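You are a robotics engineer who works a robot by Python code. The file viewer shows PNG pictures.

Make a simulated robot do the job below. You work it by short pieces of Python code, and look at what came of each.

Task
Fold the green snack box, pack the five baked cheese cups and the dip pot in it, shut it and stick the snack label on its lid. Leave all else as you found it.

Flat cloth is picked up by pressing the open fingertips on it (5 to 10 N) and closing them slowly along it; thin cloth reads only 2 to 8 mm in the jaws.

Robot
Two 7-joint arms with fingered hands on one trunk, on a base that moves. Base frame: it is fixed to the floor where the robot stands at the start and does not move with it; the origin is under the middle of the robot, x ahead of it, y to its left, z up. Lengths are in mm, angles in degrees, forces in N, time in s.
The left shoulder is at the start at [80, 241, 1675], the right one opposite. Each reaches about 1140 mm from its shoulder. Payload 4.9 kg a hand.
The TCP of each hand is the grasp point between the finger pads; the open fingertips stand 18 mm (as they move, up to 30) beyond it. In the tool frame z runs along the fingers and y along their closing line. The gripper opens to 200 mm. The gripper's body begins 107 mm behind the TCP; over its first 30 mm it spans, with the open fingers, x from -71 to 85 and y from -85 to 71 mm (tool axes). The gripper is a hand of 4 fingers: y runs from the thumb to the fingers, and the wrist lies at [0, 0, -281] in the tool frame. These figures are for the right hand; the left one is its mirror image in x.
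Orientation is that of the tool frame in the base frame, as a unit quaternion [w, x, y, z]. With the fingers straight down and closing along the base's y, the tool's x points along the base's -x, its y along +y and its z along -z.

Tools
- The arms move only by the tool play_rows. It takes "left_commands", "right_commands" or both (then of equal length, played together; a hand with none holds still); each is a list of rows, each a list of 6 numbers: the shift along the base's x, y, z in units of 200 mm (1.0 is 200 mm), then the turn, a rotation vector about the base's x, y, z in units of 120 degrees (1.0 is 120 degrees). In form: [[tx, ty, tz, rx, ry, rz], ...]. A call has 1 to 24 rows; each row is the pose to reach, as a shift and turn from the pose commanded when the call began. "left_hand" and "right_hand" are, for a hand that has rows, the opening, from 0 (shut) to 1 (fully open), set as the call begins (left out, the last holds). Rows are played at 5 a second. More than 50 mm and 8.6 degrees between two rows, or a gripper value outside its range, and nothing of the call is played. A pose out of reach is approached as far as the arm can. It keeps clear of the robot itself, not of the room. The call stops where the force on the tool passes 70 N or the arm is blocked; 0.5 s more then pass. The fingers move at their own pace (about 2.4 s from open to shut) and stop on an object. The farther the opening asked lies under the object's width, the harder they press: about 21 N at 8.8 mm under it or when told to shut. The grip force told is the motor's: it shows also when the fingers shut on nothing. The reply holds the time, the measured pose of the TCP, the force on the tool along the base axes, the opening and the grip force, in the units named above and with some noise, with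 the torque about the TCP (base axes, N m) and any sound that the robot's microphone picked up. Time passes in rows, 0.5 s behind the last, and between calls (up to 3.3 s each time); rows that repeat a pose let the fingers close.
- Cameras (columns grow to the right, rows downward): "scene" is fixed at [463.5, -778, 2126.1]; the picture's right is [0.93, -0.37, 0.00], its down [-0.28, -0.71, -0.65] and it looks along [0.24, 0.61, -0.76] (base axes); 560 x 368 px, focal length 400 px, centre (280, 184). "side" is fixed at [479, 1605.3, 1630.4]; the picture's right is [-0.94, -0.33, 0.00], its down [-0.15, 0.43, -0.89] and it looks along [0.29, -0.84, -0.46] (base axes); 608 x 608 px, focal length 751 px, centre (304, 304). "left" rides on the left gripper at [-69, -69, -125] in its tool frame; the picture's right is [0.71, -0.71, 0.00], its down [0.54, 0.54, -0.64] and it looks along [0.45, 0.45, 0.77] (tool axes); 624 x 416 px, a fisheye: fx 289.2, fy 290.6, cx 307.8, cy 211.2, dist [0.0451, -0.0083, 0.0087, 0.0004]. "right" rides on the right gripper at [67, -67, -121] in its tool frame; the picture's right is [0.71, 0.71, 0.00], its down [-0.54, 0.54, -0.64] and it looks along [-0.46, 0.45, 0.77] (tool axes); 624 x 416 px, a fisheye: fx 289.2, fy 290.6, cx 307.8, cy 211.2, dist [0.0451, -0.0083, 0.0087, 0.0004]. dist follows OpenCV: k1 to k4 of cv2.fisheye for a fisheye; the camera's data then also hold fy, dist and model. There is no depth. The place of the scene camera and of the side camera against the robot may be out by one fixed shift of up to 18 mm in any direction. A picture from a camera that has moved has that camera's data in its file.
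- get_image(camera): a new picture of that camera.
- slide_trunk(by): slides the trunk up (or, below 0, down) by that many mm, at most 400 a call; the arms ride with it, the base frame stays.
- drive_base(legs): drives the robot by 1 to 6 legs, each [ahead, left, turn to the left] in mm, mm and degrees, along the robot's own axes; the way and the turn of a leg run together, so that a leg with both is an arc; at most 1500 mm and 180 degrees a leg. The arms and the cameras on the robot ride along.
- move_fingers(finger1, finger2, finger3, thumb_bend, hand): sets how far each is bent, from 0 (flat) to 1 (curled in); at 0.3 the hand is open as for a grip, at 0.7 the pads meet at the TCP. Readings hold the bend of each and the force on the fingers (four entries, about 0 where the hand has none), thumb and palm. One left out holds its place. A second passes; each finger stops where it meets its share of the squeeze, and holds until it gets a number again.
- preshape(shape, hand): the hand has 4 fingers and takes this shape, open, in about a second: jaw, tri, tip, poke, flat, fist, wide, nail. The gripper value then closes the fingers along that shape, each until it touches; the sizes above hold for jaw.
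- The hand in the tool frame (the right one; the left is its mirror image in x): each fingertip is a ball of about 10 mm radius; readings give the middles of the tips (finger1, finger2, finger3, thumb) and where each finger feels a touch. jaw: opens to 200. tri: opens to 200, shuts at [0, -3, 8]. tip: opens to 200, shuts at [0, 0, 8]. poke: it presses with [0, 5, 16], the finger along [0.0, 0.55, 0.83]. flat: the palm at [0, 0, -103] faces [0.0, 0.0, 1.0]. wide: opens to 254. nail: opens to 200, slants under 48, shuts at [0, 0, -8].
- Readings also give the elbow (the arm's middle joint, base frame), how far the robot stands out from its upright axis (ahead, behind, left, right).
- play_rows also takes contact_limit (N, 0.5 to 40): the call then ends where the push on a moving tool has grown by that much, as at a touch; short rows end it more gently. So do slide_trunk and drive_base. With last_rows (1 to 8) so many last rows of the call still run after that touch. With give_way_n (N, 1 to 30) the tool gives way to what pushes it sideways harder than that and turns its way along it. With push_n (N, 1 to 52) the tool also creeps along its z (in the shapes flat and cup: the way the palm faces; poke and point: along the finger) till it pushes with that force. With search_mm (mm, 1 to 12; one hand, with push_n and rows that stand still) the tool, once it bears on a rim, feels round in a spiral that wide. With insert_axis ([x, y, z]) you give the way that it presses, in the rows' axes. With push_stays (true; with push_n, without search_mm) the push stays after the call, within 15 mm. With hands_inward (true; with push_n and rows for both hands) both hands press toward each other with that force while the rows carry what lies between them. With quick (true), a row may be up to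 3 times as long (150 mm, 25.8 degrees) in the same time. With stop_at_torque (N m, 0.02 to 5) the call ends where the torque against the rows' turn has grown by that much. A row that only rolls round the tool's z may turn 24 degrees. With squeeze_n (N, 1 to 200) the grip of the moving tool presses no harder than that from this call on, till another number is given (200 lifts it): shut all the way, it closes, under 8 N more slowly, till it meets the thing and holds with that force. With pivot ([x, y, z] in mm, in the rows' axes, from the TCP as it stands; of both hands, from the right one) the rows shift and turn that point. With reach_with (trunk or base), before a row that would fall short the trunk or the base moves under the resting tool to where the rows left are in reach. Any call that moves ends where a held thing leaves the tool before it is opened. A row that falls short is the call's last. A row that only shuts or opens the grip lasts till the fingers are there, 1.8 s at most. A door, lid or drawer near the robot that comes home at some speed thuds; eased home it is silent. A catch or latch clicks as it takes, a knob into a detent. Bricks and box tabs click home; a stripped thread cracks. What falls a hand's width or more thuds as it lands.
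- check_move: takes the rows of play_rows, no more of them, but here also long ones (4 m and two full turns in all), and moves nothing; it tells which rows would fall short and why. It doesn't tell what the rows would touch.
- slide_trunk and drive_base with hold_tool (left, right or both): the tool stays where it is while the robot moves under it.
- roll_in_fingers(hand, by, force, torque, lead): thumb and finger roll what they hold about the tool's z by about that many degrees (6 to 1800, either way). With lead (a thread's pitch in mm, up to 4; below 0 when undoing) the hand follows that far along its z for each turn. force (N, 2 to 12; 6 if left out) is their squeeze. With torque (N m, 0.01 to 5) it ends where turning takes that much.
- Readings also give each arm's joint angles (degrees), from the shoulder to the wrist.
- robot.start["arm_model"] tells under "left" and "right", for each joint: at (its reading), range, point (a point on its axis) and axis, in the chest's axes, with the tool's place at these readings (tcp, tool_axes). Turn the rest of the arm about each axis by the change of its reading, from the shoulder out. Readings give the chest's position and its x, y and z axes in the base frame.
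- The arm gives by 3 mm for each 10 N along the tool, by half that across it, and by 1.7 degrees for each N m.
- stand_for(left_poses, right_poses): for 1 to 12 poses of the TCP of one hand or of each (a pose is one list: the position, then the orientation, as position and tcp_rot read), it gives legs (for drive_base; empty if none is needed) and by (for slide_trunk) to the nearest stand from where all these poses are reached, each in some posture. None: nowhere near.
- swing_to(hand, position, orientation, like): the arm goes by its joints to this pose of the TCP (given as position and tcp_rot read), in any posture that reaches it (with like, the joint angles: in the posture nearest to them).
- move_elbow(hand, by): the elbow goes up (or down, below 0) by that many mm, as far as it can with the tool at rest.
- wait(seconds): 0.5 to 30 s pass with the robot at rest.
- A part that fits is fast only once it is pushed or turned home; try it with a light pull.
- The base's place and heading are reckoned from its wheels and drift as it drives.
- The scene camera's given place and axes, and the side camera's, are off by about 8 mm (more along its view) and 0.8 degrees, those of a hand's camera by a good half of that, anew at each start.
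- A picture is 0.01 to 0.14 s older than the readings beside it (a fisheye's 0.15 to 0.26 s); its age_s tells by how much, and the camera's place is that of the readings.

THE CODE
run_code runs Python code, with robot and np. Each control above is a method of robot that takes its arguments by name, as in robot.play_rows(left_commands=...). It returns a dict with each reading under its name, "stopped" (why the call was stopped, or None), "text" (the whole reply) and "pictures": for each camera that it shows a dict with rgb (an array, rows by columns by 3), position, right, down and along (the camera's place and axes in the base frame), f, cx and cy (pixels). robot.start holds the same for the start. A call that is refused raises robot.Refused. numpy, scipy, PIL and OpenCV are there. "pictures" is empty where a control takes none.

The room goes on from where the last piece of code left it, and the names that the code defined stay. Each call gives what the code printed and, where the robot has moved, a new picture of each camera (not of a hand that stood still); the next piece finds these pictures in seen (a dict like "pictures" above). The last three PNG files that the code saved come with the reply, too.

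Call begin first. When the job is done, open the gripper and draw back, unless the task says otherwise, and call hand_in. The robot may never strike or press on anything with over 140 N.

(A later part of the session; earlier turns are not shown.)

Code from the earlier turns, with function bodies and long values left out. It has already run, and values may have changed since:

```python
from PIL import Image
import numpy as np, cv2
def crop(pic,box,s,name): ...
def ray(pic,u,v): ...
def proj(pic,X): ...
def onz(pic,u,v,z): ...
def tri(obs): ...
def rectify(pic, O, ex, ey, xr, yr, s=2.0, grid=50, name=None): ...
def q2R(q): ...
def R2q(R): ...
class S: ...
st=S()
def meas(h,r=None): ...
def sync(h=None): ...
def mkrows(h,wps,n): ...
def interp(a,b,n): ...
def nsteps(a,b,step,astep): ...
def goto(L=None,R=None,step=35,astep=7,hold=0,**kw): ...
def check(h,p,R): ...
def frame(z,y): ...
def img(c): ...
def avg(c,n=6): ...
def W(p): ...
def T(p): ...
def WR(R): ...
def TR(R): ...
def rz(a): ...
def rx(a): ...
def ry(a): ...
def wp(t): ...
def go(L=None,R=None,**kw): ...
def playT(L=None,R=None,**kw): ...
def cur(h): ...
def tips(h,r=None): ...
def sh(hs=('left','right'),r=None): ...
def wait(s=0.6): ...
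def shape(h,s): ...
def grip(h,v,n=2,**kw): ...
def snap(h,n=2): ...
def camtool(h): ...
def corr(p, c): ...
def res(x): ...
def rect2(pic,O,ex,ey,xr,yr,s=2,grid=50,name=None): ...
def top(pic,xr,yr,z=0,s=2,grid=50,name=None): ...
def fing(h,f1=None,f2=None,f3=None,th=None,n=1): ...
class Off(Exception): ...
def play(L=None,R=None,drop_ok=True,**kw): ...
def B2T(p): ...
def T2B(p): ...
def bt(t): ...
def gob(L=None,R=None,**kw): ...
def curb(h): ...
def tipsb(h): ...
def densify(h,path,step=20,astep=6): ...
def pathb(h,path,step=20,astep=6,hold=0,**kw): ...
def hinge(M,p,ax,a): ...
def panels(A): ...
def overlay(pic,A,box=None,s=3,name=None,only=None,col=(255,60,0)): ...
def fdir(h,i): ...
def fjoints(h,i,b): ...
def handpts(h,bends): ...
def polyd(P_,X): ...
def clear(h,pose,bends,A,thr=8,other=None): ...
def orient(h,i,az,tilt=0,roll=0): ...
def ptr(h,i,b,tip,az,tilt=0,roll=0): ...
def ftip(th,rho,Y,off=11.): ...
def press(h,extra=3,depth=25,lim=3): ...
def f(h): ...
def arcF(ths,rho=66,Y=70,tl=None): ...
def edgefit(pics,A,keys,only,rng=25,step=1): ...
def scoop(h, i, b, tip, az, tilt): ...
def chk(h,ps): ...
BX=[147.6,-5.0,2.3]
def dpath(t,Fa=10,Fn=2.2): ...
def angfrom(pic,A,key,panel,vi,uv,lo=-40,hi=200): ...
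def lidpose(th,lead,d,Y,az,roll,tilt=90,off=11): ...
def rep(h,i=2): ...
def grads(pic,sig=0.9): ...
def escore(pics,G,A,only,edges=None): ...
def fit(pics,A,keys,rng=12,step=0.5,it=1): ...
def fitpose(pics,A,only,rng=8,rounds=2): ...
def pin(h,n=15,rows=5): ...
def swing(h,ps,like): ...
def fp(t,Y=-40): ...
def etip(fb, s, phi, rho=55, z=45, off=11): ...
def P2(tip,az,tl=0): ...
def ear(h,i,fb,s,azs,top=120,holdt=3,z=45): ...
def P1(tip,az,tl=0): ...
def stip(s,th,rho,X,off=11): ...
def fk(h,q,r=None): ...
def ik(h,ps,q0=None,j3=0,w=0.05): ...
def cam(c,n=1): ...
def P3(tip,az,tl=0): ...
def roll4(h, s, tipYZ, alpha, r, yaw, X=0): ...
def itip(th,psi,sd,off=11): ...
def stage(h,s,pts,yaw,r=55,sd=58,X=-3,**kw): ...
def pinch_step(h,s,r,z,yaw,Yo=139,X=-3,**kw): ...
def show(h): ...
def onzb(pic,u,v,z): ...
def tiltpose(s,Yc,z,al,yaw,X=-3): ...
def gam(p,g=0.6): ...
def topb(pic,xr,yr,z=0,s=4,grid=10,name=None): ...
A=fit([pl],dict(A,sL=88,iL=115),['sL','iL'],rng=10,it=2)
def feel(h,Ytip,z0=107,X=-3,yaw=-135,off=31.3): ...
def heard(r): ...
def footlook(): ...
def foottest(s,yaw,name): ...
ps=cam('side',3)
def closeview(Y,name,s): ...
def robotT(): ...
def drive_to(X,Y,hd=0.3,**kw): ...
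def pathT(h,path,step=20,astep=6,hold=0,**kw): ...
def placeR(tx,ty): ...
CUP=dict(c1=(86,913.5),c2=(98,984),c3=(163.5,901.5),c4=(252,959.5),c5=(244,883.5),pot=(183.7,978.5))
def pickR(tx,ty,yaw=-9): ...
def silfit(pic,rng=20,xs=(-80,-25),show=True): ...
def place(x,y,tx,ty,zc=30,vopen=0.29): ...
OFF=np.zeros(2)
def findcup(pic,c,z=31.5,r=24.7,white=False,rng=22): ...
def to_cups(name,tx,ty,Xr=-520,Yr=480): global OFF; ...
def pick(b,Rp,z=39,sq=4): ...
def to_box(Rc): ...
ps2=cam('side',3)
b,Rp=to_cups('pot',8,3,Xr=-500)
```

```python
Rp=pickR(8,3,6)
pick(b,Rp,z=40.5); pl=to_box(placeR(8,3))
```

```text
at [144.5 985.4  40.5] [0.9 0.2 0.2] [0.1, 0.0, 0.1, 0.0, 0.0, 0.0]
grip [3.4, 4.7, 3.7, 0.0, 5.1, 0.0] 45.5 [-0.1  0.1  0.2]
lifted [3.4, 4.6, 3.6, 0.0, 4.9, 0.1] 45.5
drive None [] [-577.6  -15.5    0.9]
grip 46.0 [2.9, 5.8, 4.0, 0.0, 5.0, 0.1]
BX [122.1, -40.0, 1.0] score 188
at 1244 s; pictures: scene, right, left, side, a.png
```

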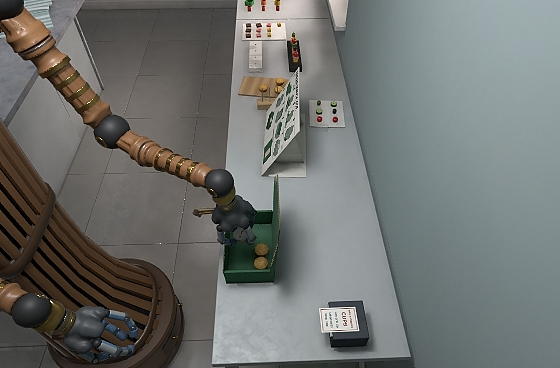

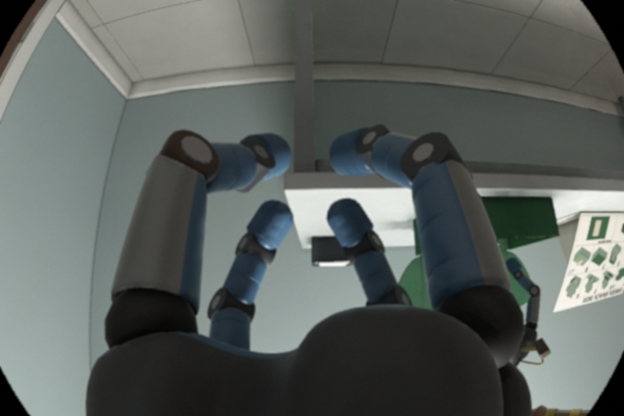

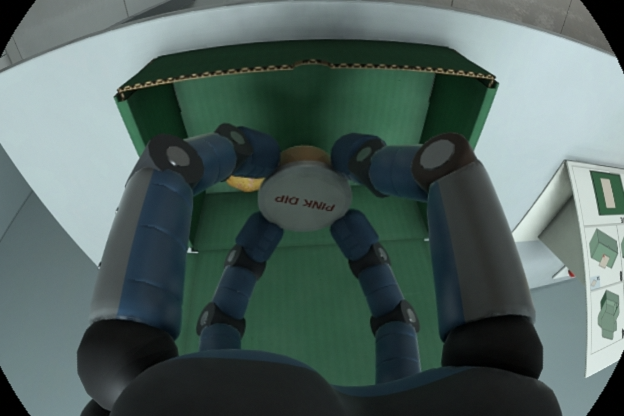

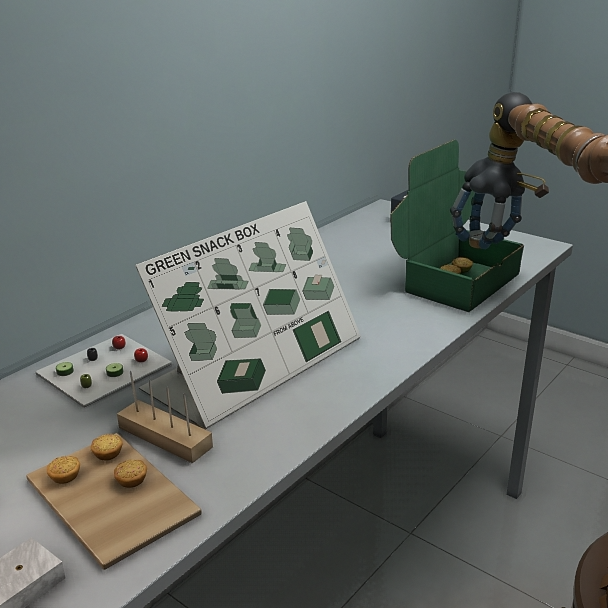

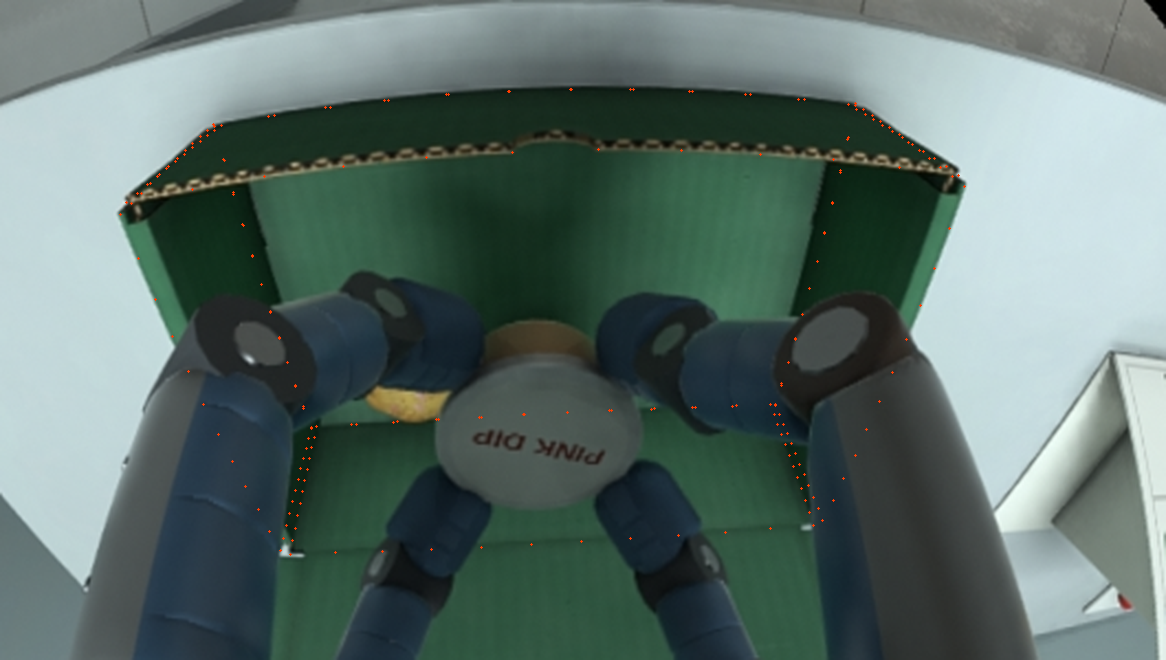

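```python
pl=place(34,57,15,6,zc=32,vopen=0.31)
Image.open('a.png').save('b.png')
b,Rp=to_cups('c3',3,-2,Xr=-490)
```

```text
above [ 0.2 -0.2 -1. ] [3.2, 4.7, 3.5, 0.0, 4.4, 0.0]
  >> stopped in row 7 (left hand): the force on the tool changed by as much as was asked
down at [34.9 58.  32.1] [ 0.  -0.1  0.2]
open [-0.5 -0.1  0.1] [0.0, 1.0, 0.1, 0.0, 0.3, 0.0] [[9.0, 30.0, 14.0], [66.0, 27.0, 29.0], [65.0, 87.0, 34.0], [9.0, 88.0, 20.0]]
BX [124.5, -39.0, 0.4] score 136
drive None [] [-487.8  476.8    1.2]
found [149.9 917.1  31.5] score 0.056
OFF [-13.6  15.6]
at 1266 s; pictures: scene, right, left, side, b.png, a.png
```

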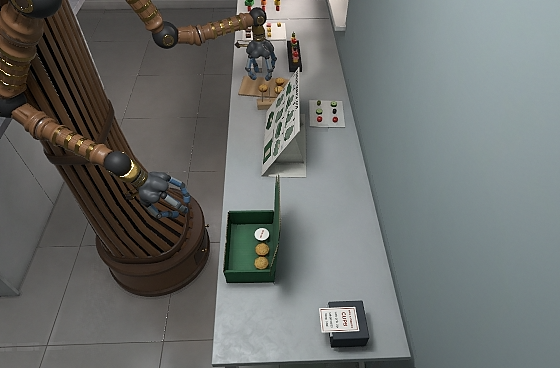

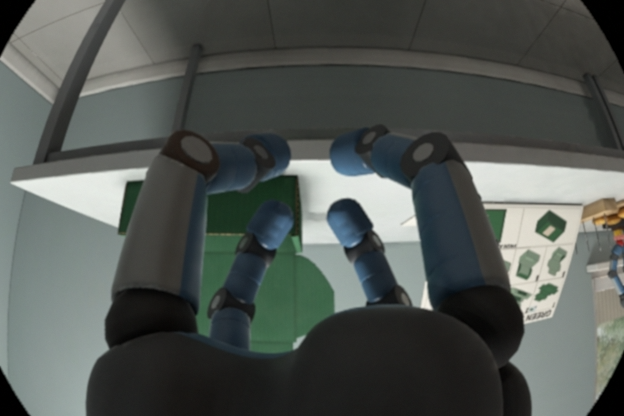

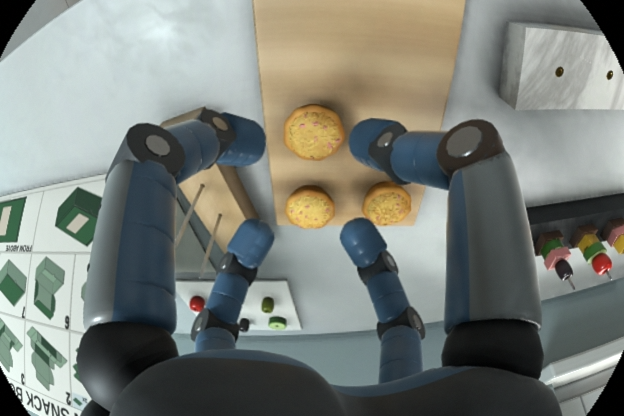

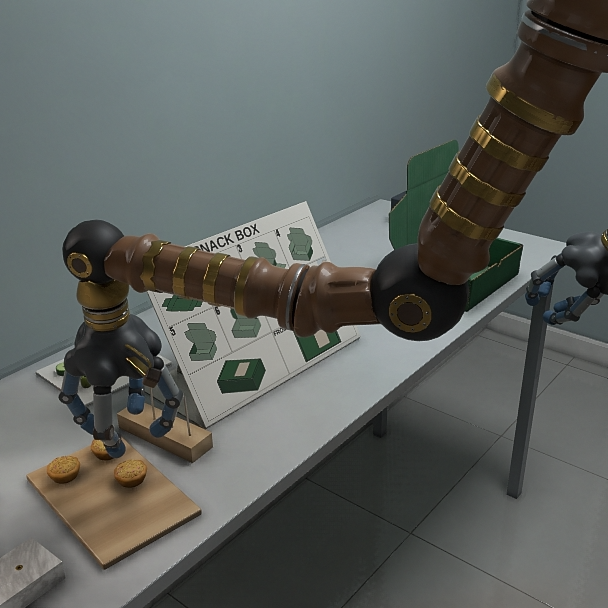

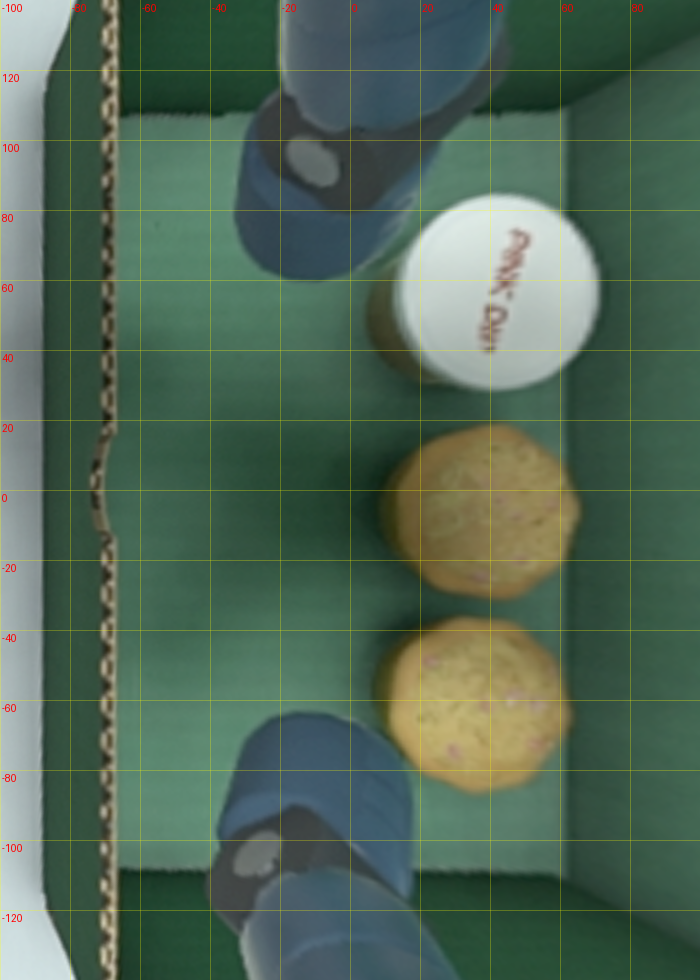

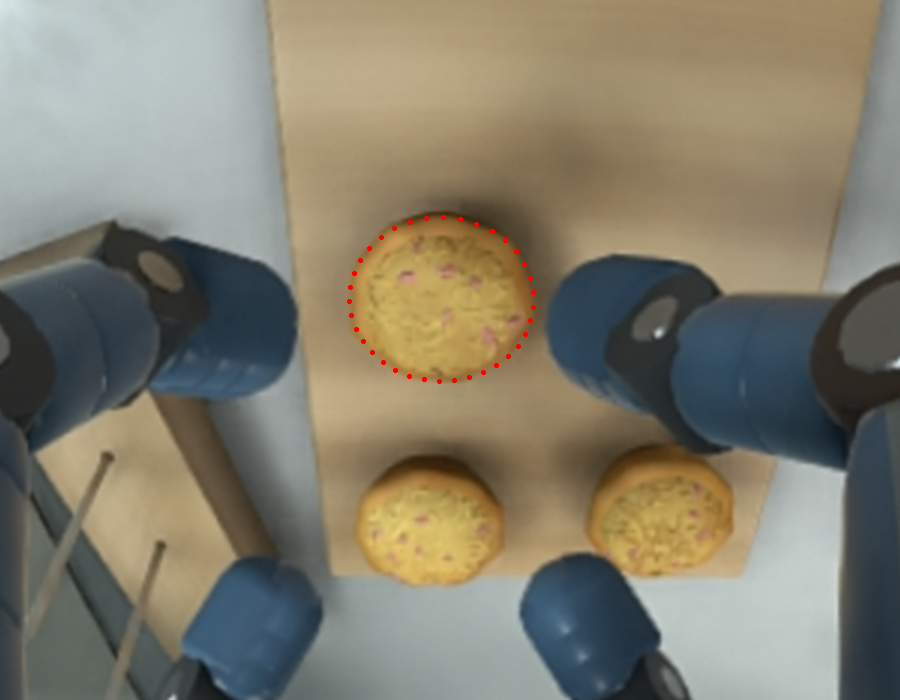

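```python
pick(b,Rp,z=38); pl=to_box(placeR(10,0))
Image.open('a.png').save('b.png')
assert abs(BX[0]-124)<15 and abs(BX[1]+39)<15
pl=place(-18,-57,0,-4,zc=28)
```

```text
at [149.9 917.1  38. ] [-0.6  0.2  0. ] [0.0, 0.0, 0.0, 0.0, 0.0, 0.1]
grip [2.6, 4.2, 4.0, 0.0, 4.2, 0.0] 43.9 [0.  0.2 0.5]
lifted [2.3, 4.2, 4.0, 0.0, 4.0, 0.0] 43.8
drive None [] [-571.6  -21.5    1.7]
grip 43.7 [2.3, 4.5, 4.4, 0.0, 4.0, 0.1]
BX [125.8, -35.8, 0.9] score 194
above [ 0.1  0.3 -0.3] [2.5, 4.4, 4.0, 0.1, 4.0, 0.0]
  >> stopped in row 7 (left hand): the force on the tool changed by as much as was asked
down at [-16.8 -57.2  29.2] [-0.7  0.2  0.5]
open [-0.1  0.6  0.6] [0.7, 0.6, 0.2, 0.0, 0.1, 0.0] [[-46.0, -86.0, 22.0], [9.0, -85.0, 23.0], [11.0, -29.0, 18.0], [-46.0, -31.0, 18.0]]
BX [125.8, -36.8, 0.9] score 133
at 1299 s; pictures: scene, right, left, side, b.png, a.png
```

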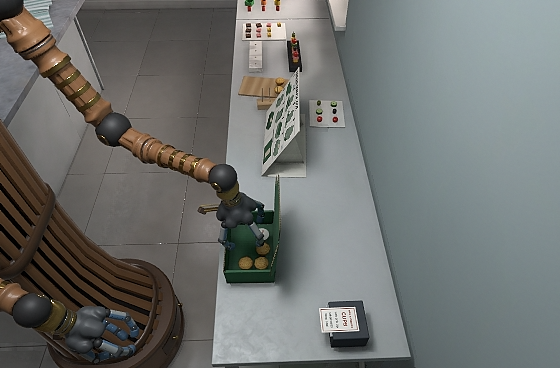

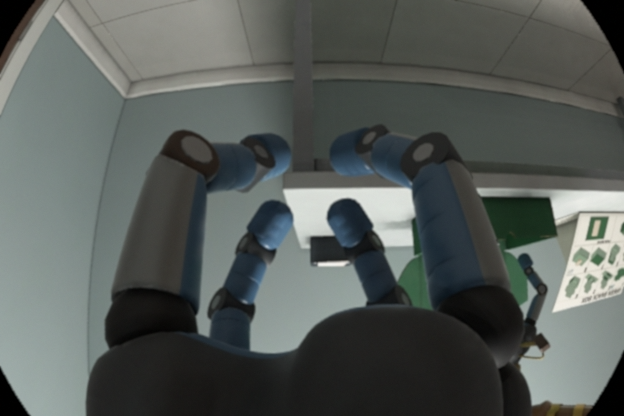

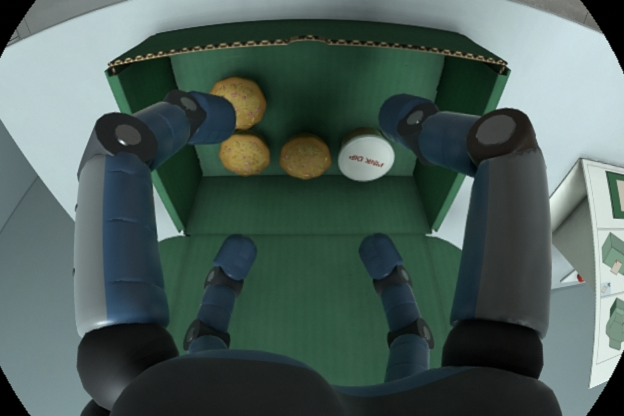

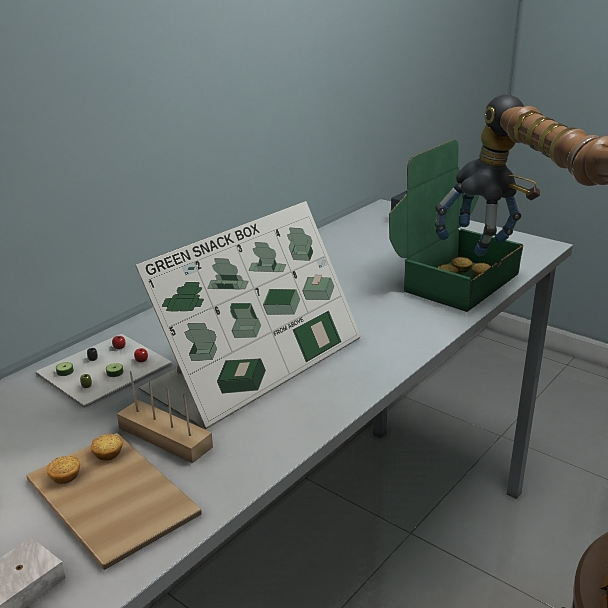

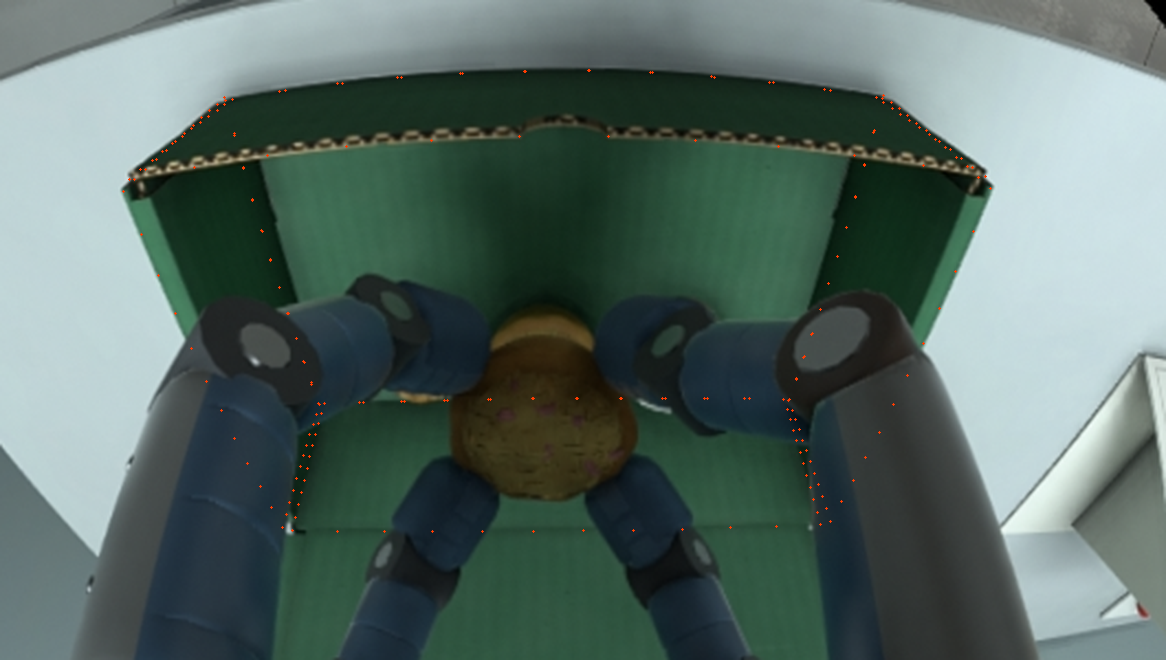

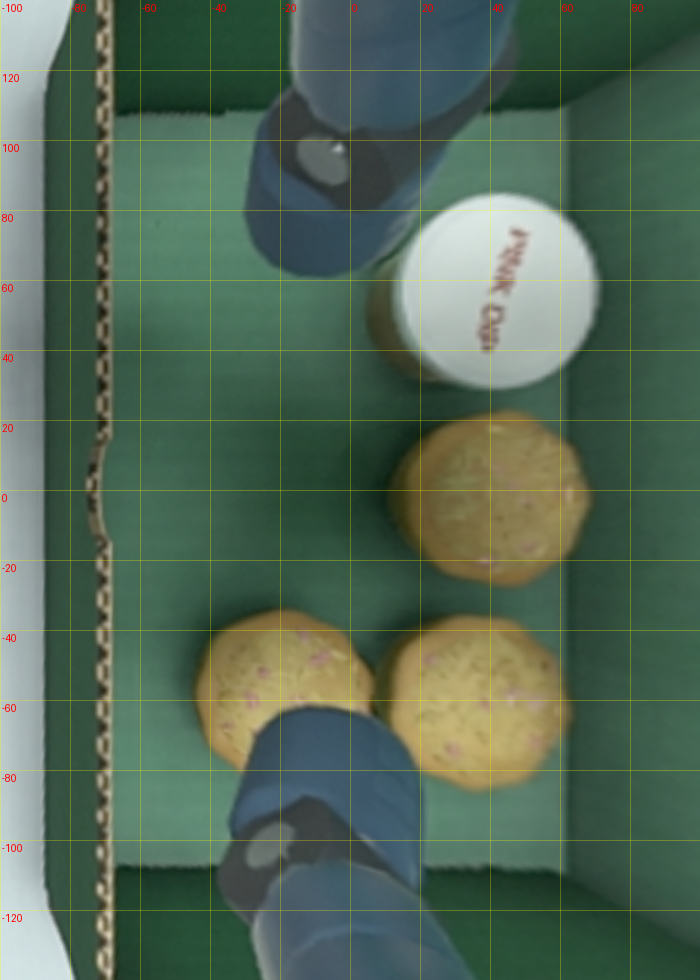

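```python
IT=[(37,-61,24.5,23),(43,-2,24.5,23),(38,55,27,29.5),(-18,-58,24.5,23)]
def cylclear(pose,r,items):
    P_,Rr,N=handpts('left',[.3+(110-r)/250]*4); X=pose[0]+pose[1].apply(P_); o=[]
    for x,y,rr,h in items:
        d=np.hypot(np.maximum(0,np.hypot(X[:,0]-x,X[:,1]-y)-rr),np.maximum(0,X[:,2]-h))-Rr; o.append(round(float(d.min()),1))
    return o
for (x,y),items in (((-18,57),IT),((-19,-2),IT+[(-18,57,24.5,23)])):
    for tx,ty,yw in ([(0,4,0),(2,6,0),(0,8,0)] if y>20 else [(0,0,0),(3,8,0),(3,10,0),(2,10,-8),(2,10,8),(4,12,0)]):
        ps_=(np.array([x,y,30.]),rz(yw)*placeR(tx,ty))
        print((x,y),(tx,ty,yw),cylclear(ps_,32,items),cylclear(ps_,37,items),clear('left',ps_,[.3+(110-37)/250]*4,A,2))
b,Rp=to_cups('c4',4,3,Xr=-440,Yr=520)
```

```text
(-18, 57) (0, 4, 0) [47.1, 3.8, 0.6, 51.8] [43.9, 1.4, 0.4, 50.3] 
(-18, 57) (2, 6, 0) [46.5, 3.8, 0.5, 51.2] [43.3, 1.4, 0.1, 49.9] 
(-18, 57) (0, 8, 0) [44.6, 1.6, 0.3, 50.6] [41.5, -1.0, -0.0, 49.3] 
(-19, -2) (0, 0, 0) [4.3, 9.6, -2.9, 4.3, 6.7] [1.4, 9.1, -5.8, 4.0, 6.2] 
(-19, -2) (3, 8, 0) [1.5, 8.9, 2.5, 4.4, 7.2] [-1.1, 8.3, -0.5, 4.5, 6.6] f1.0-F:1 f4.0-F:1
(-19, -2) (3, 10, 0) [0.2, 8.7, 3.4, 4.4, 7.2] [-2.1, 8.1, 0.4, 4.5, 6.5] f1.0-F:0 f4.0-F:2
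(-19, -2) (2, 10, -8) [0.2, 6.4, 3.7, -1.3, 3.1] [-2.2, 5.2, 0.8, -1.5, 1.7] f1.0-F:-6
(-19, -2) (2, 10, 8) [0.4, 3.2, 3.4, 0.1, 2.9] [-1.8, 2.3, 0.6, 0.1, 1.6] f4.0-F:-3
(-19, -2) (4, 12, 0) [-0.4, 8.6, 4.7, 4.3, 6.9] [-2.8, 7.9, 1.7, 4.6, 6.3] f1.0-F:-0 f4.0-F:1
drive None [] [-442.4  519.3    0.8]
found [229.6 986.3  31.5] score 0.058
OFF [-22.4  26.8]
at 1310 s; pictures: scene, right, left, side, a.png
```

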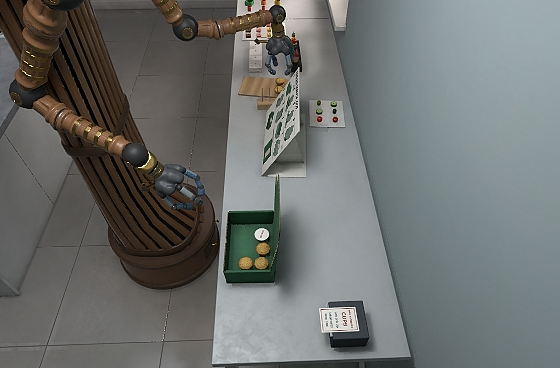

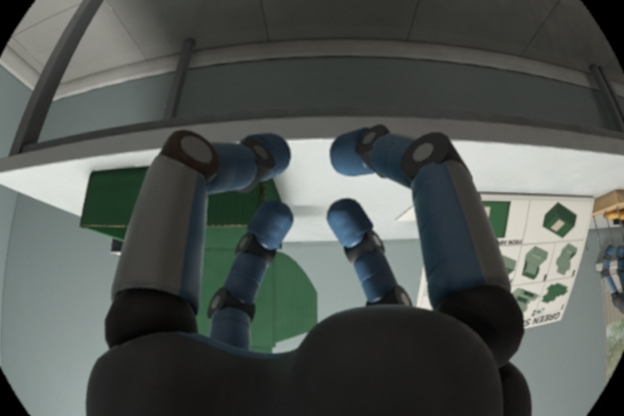

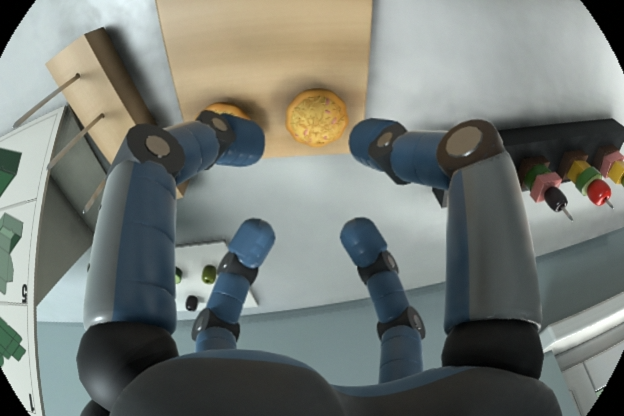

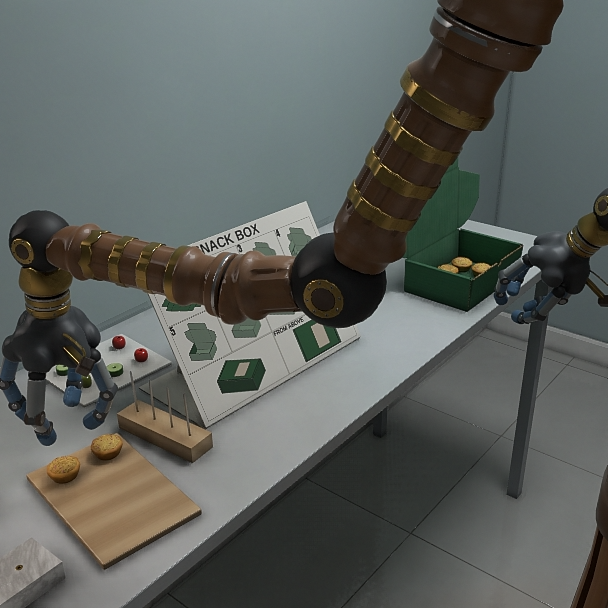

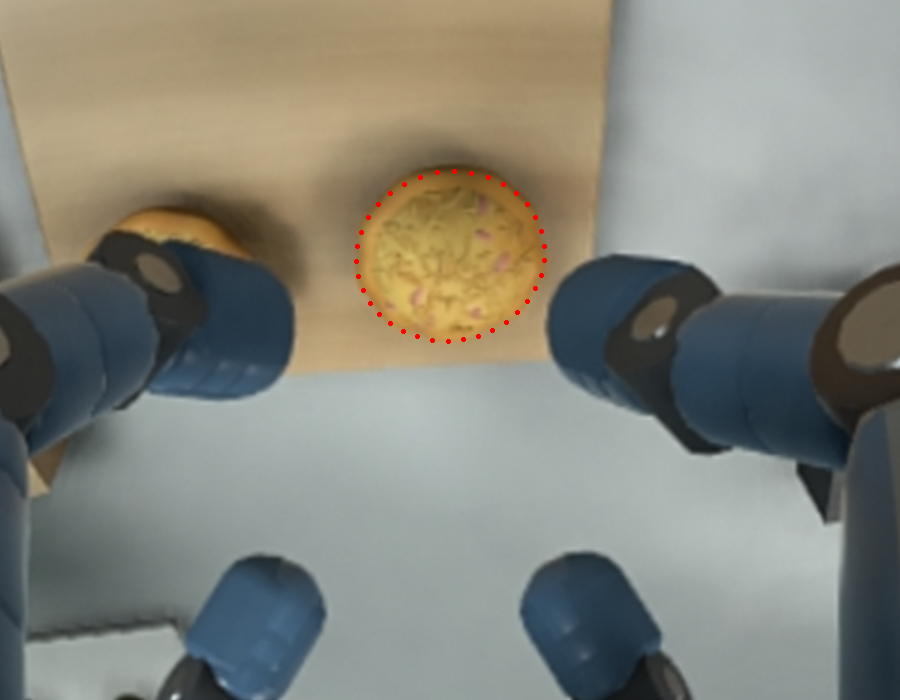

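```python
def to_box(Rc):
    p,R=cur('left')
    pathT('left',[(np.array([p[0],max(p[1],935),135.]),R),(np.array([75,max(p[1],950)-10,135.]),placeR(14,0))],step=22,hold=1,drop_ok=False)
    drive_to(-565,0); print('grip',st.r['left_grip_width'],st.r['left_finger forces'],curb('left')[0])
    pathb('left',[(np.array([-60,190,132.]),Rc),(np.array([-25,0,132.]),Rc)],step=22,hold=2,drop_ok=False); wait(0.5)
    pl=cam('left',3); silfit(pl); return pl
b0=list(BX)
pick(b,Rp,z=38.5); pl=to_box(placeR(10,0))
Image.open('a.png').save('b.png')
assert abs(BX[0]-b0[0])<15 and abs(BX[1]-b0[1])<15
pl=place(-20,56,1,5,zc=28.5,vopen=0.27)
```

```text
at [229.6 986.3  38.5] [0.5 0.3 0. ] [0.1, 0.0, 0.0, 0.0, 0.0, 0.0]
grip [2.7, 4.5, 3.6, 0.0, 4.8, 0.0] 44.0 [0.  0.4 0.5]
lifted [2.7, 3.9, 3.3, 0.0, 4.6, 0.0] 44.3
drive None [] [-566.7    1.5    1.4]
grip 44.3 [2.7, 3.8, 3.3, 0.0, 4.5, 0.1] [-173.7  499.9  136.1]
BX [124.2, -27.1, 1.5] score 199
above [ 0.1 -0.  -0.6] [2.6, 4.4, 3.0, 0.0, 4.8, 0.0]
  >> stopped in row 8 (left hand): the force on the tool changed by as much as was asked
down at [-18.2  59.3  30.8] [1.6 0.1 0.6]
open [ 0.  -0.3  0.3] [0.0, 0.0, 0.1, 0.0, 0.1, 0.0] [[-45.0, 34.0, 19.0], [8.0, 34.0, 22.0], [7.0, 86.0, 25.0], [-43.0, 86.0, 25.0]]
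BX [122.6, -27.5, 1.5] score 147
at 1344 s; pictures: scene, right, left, side, b.png, a.png
```

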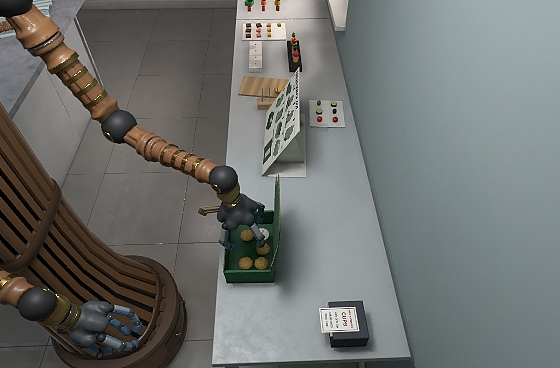

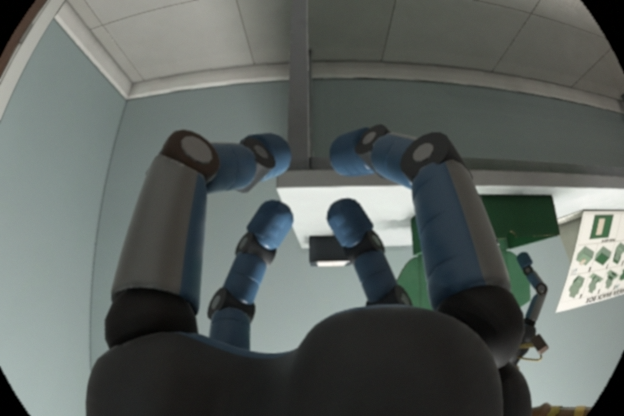

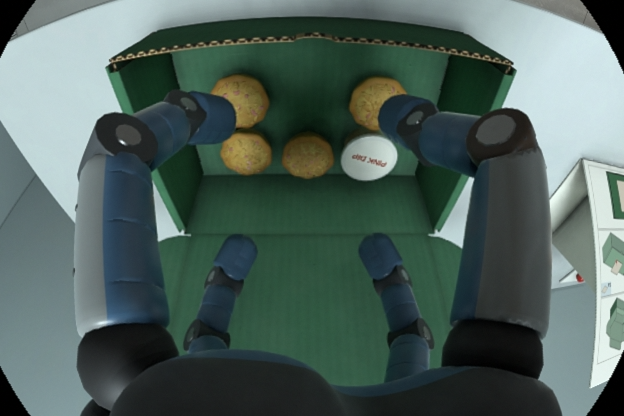

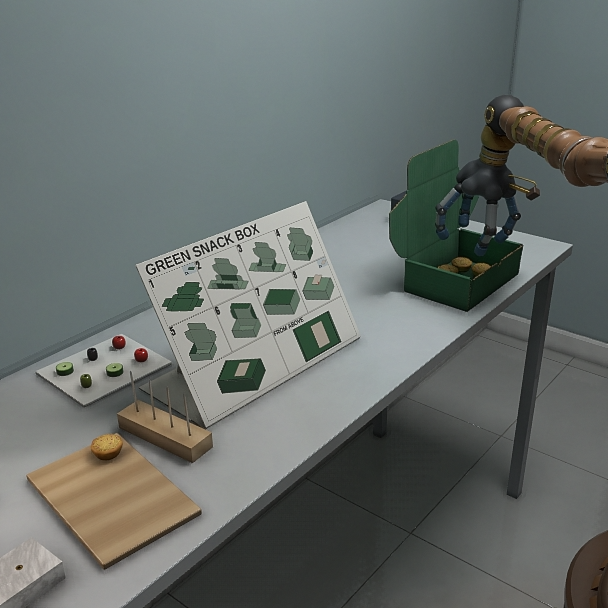

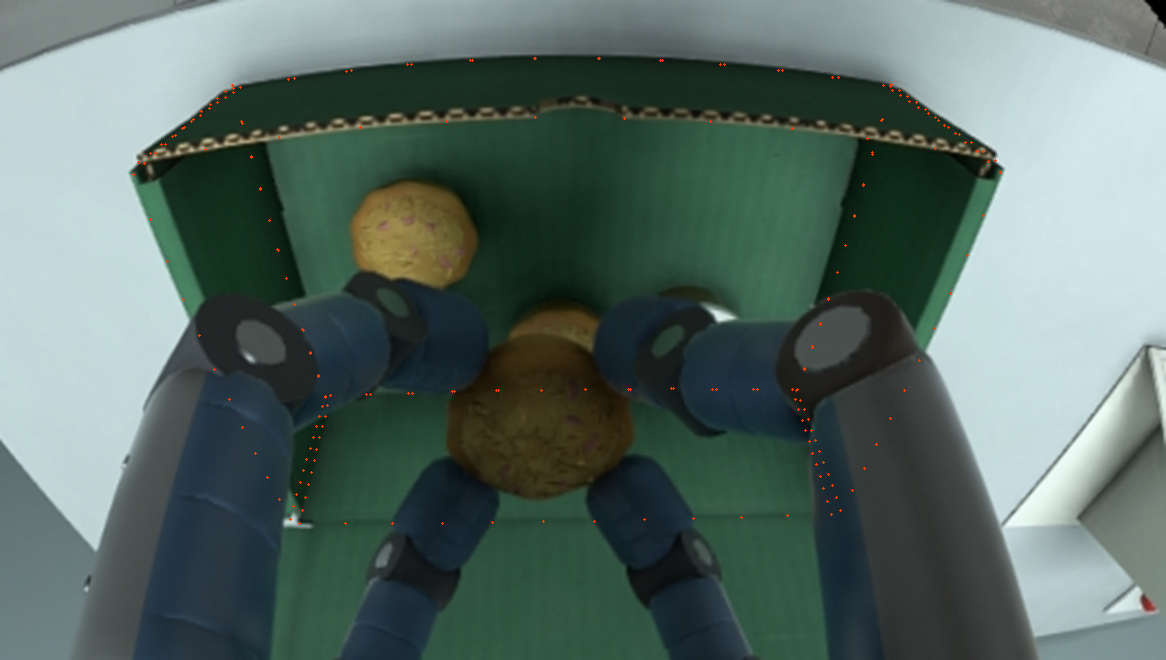

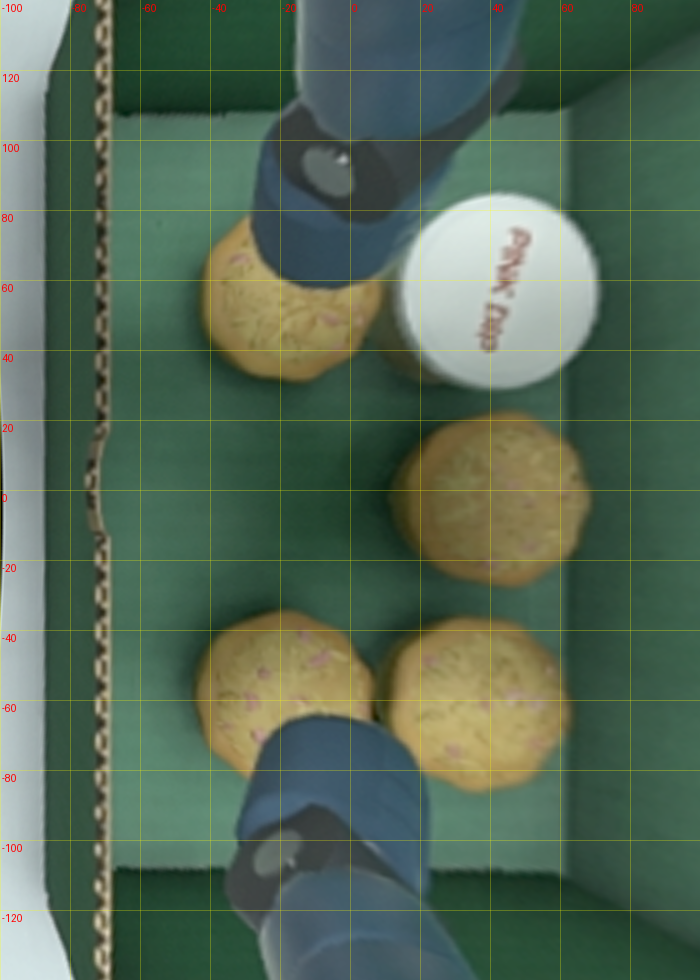

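```python
pathb('left',[(np.array([-60,150,135.]),placeR(10,0)),(np.array([-120,420,135.]),placeR(14,0))],step=30,hold=1,left_hand=0.32)
drive_to(-455,520)
Rp=pickR(4,5,0); c=np.array(CUP['c5'])+OFF+[-4,5]
pathT('left',[(np.array([max(cur('left')[0][0],80),960,140.]),placeR(10,0)),(np.array([c[0]-5,c[1]+20,135.]),Rp)],hold=2); wait(0.5)
pl=cam('left',3); b=findcup(pl,c); OFF=b-np.array(CUP['c5']); print(OFF)
top(pl,(80,330),(760,980),z=30,s=4,grid=20,name='b.png')
```

```text
drive None [] [-444.5  519.8    0.7]
found [212.8 921.7  31.5] score 0.045
[-31.2  38.2]
at 1355 s; pictures: scene, right, left, side, a.png, b.png
```

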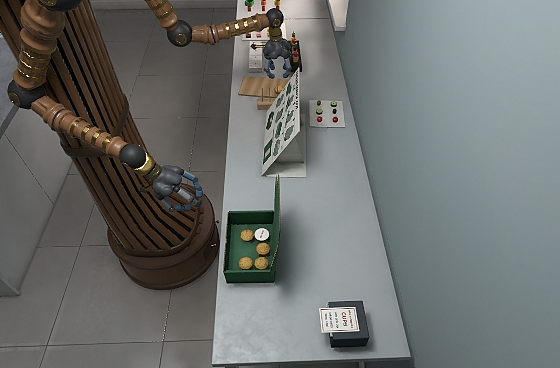

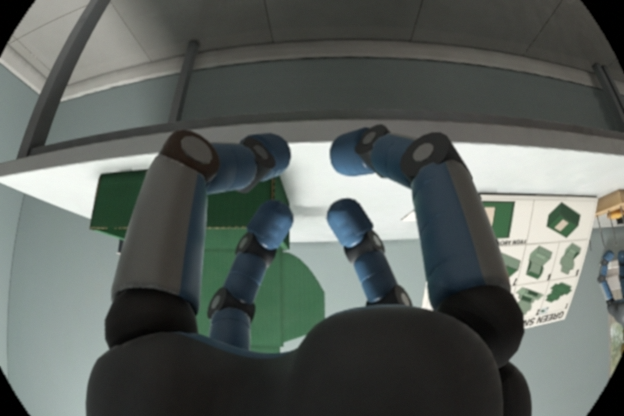

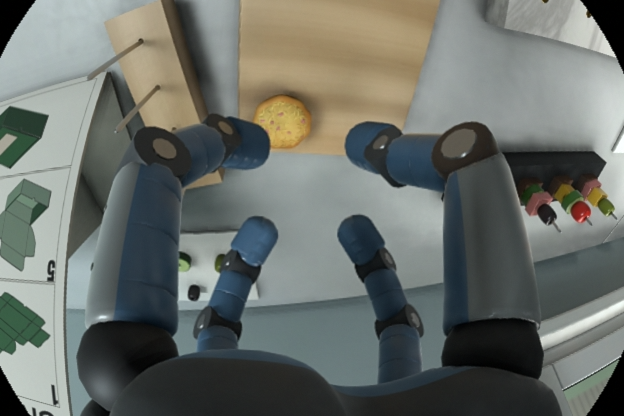

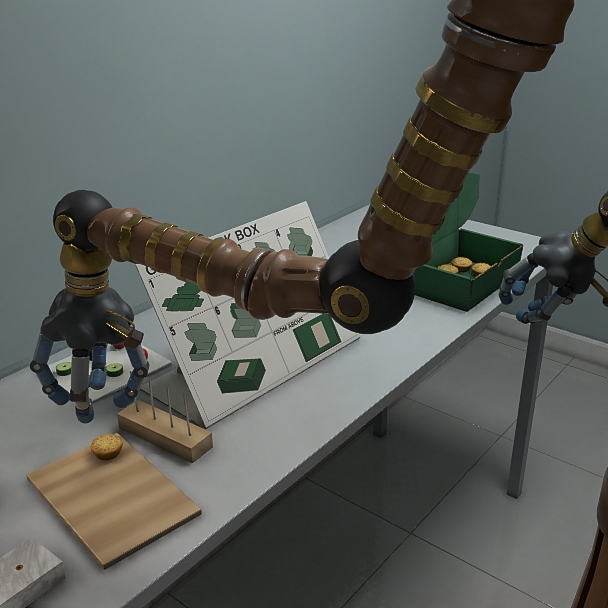

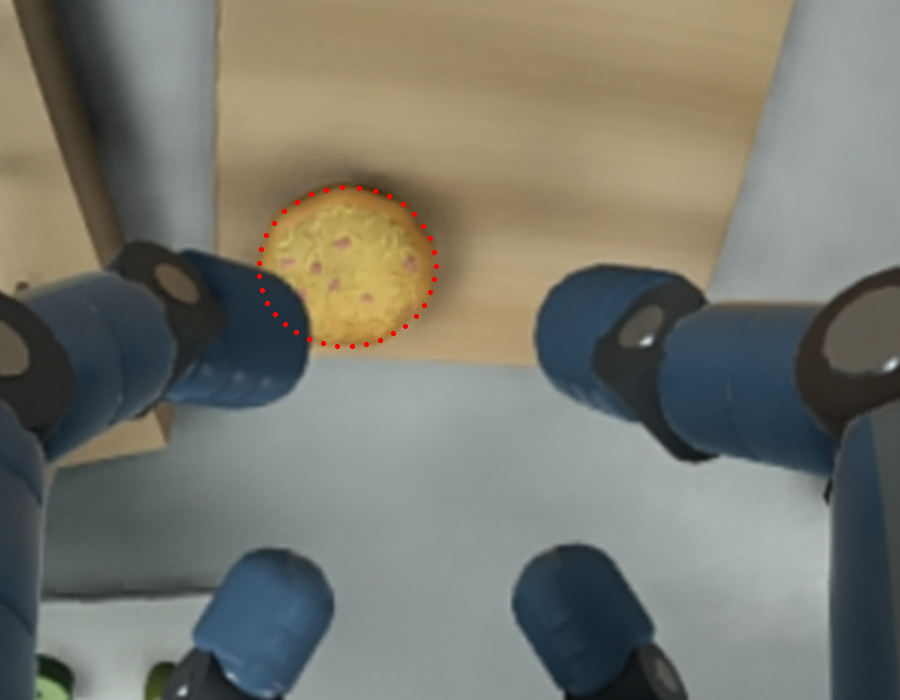

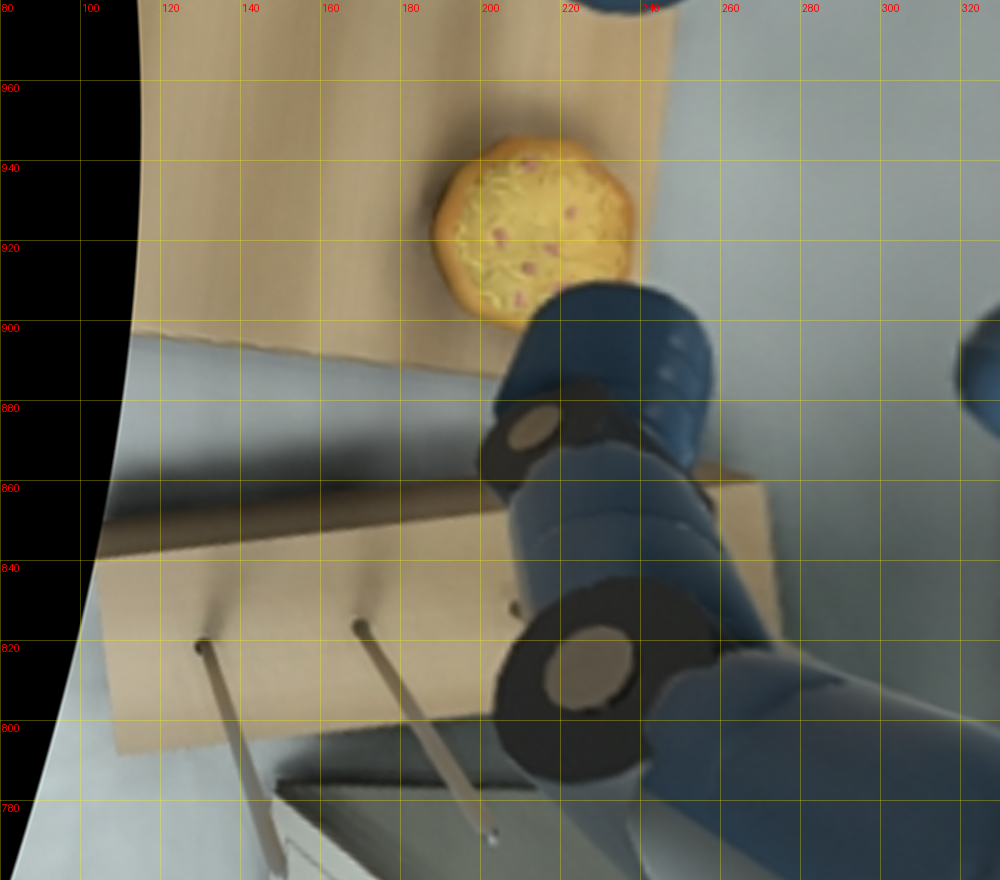

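```python
b0=list(BX)
pathT('left',[(np.array([b[0],b[1],125.]),Rp)],hold=1)
pick(b,Rp,z=39.5); pl=to_box(placeR(10,0))
Image.open('a.png').save('b.png')
assert abs(BX[0]-b0[0])<15 and abs(BX[1]-b0[1])<15
pl=place(-19,-1.5,2.5,7,zc=29.5,vopen=0.26)
```

```text
at [212.8 921.7  39.5] [ 0.5  0.3 -0.5] [0.0, 0.0, 0.1, 0.0, 0.0, 0.1]
grip [3.8, 4.0, 3.3, 0.0, 3.3, 0.0] 44.7 [-0. -0.  0.]
lifted [3.9, 3.6, 3.4, 0.1, 3.3, 0.1] 45.2
drive None [] [-566.7   -4.6    0.9]
grip 44.4 [3.8, 3.2, 3.4, 0.0, 3.6, 0.0] [-156.3  450.1  134.1]
BX [129.4, -21.9, 2.1] score 166
above [ 0.4 -0.  -0.6] [3.7, 3.3, 3.0, 0.1, 3.4, 0.1]
  >> stopped in row 8 (left hand): the force on the tool changed by as much as was asked
down at [-18.4  -2.6  30.3] [-0.2  0.4  1.2]
open [-0.   0.   0.3] [0.0, 0.0, 0.0, 0.0, 0.0, 0.1] [[-43.0, -25.0, 18.0], [7.0, -27.0, 21.0], [7.0, 23.0, 27.0], [-44.0, 24.0, 25.0]]
BX [130.1, -21.3, 2.3] score 141
at 1388 s; pictures: scene, right, left, side, b.png, a.png
```

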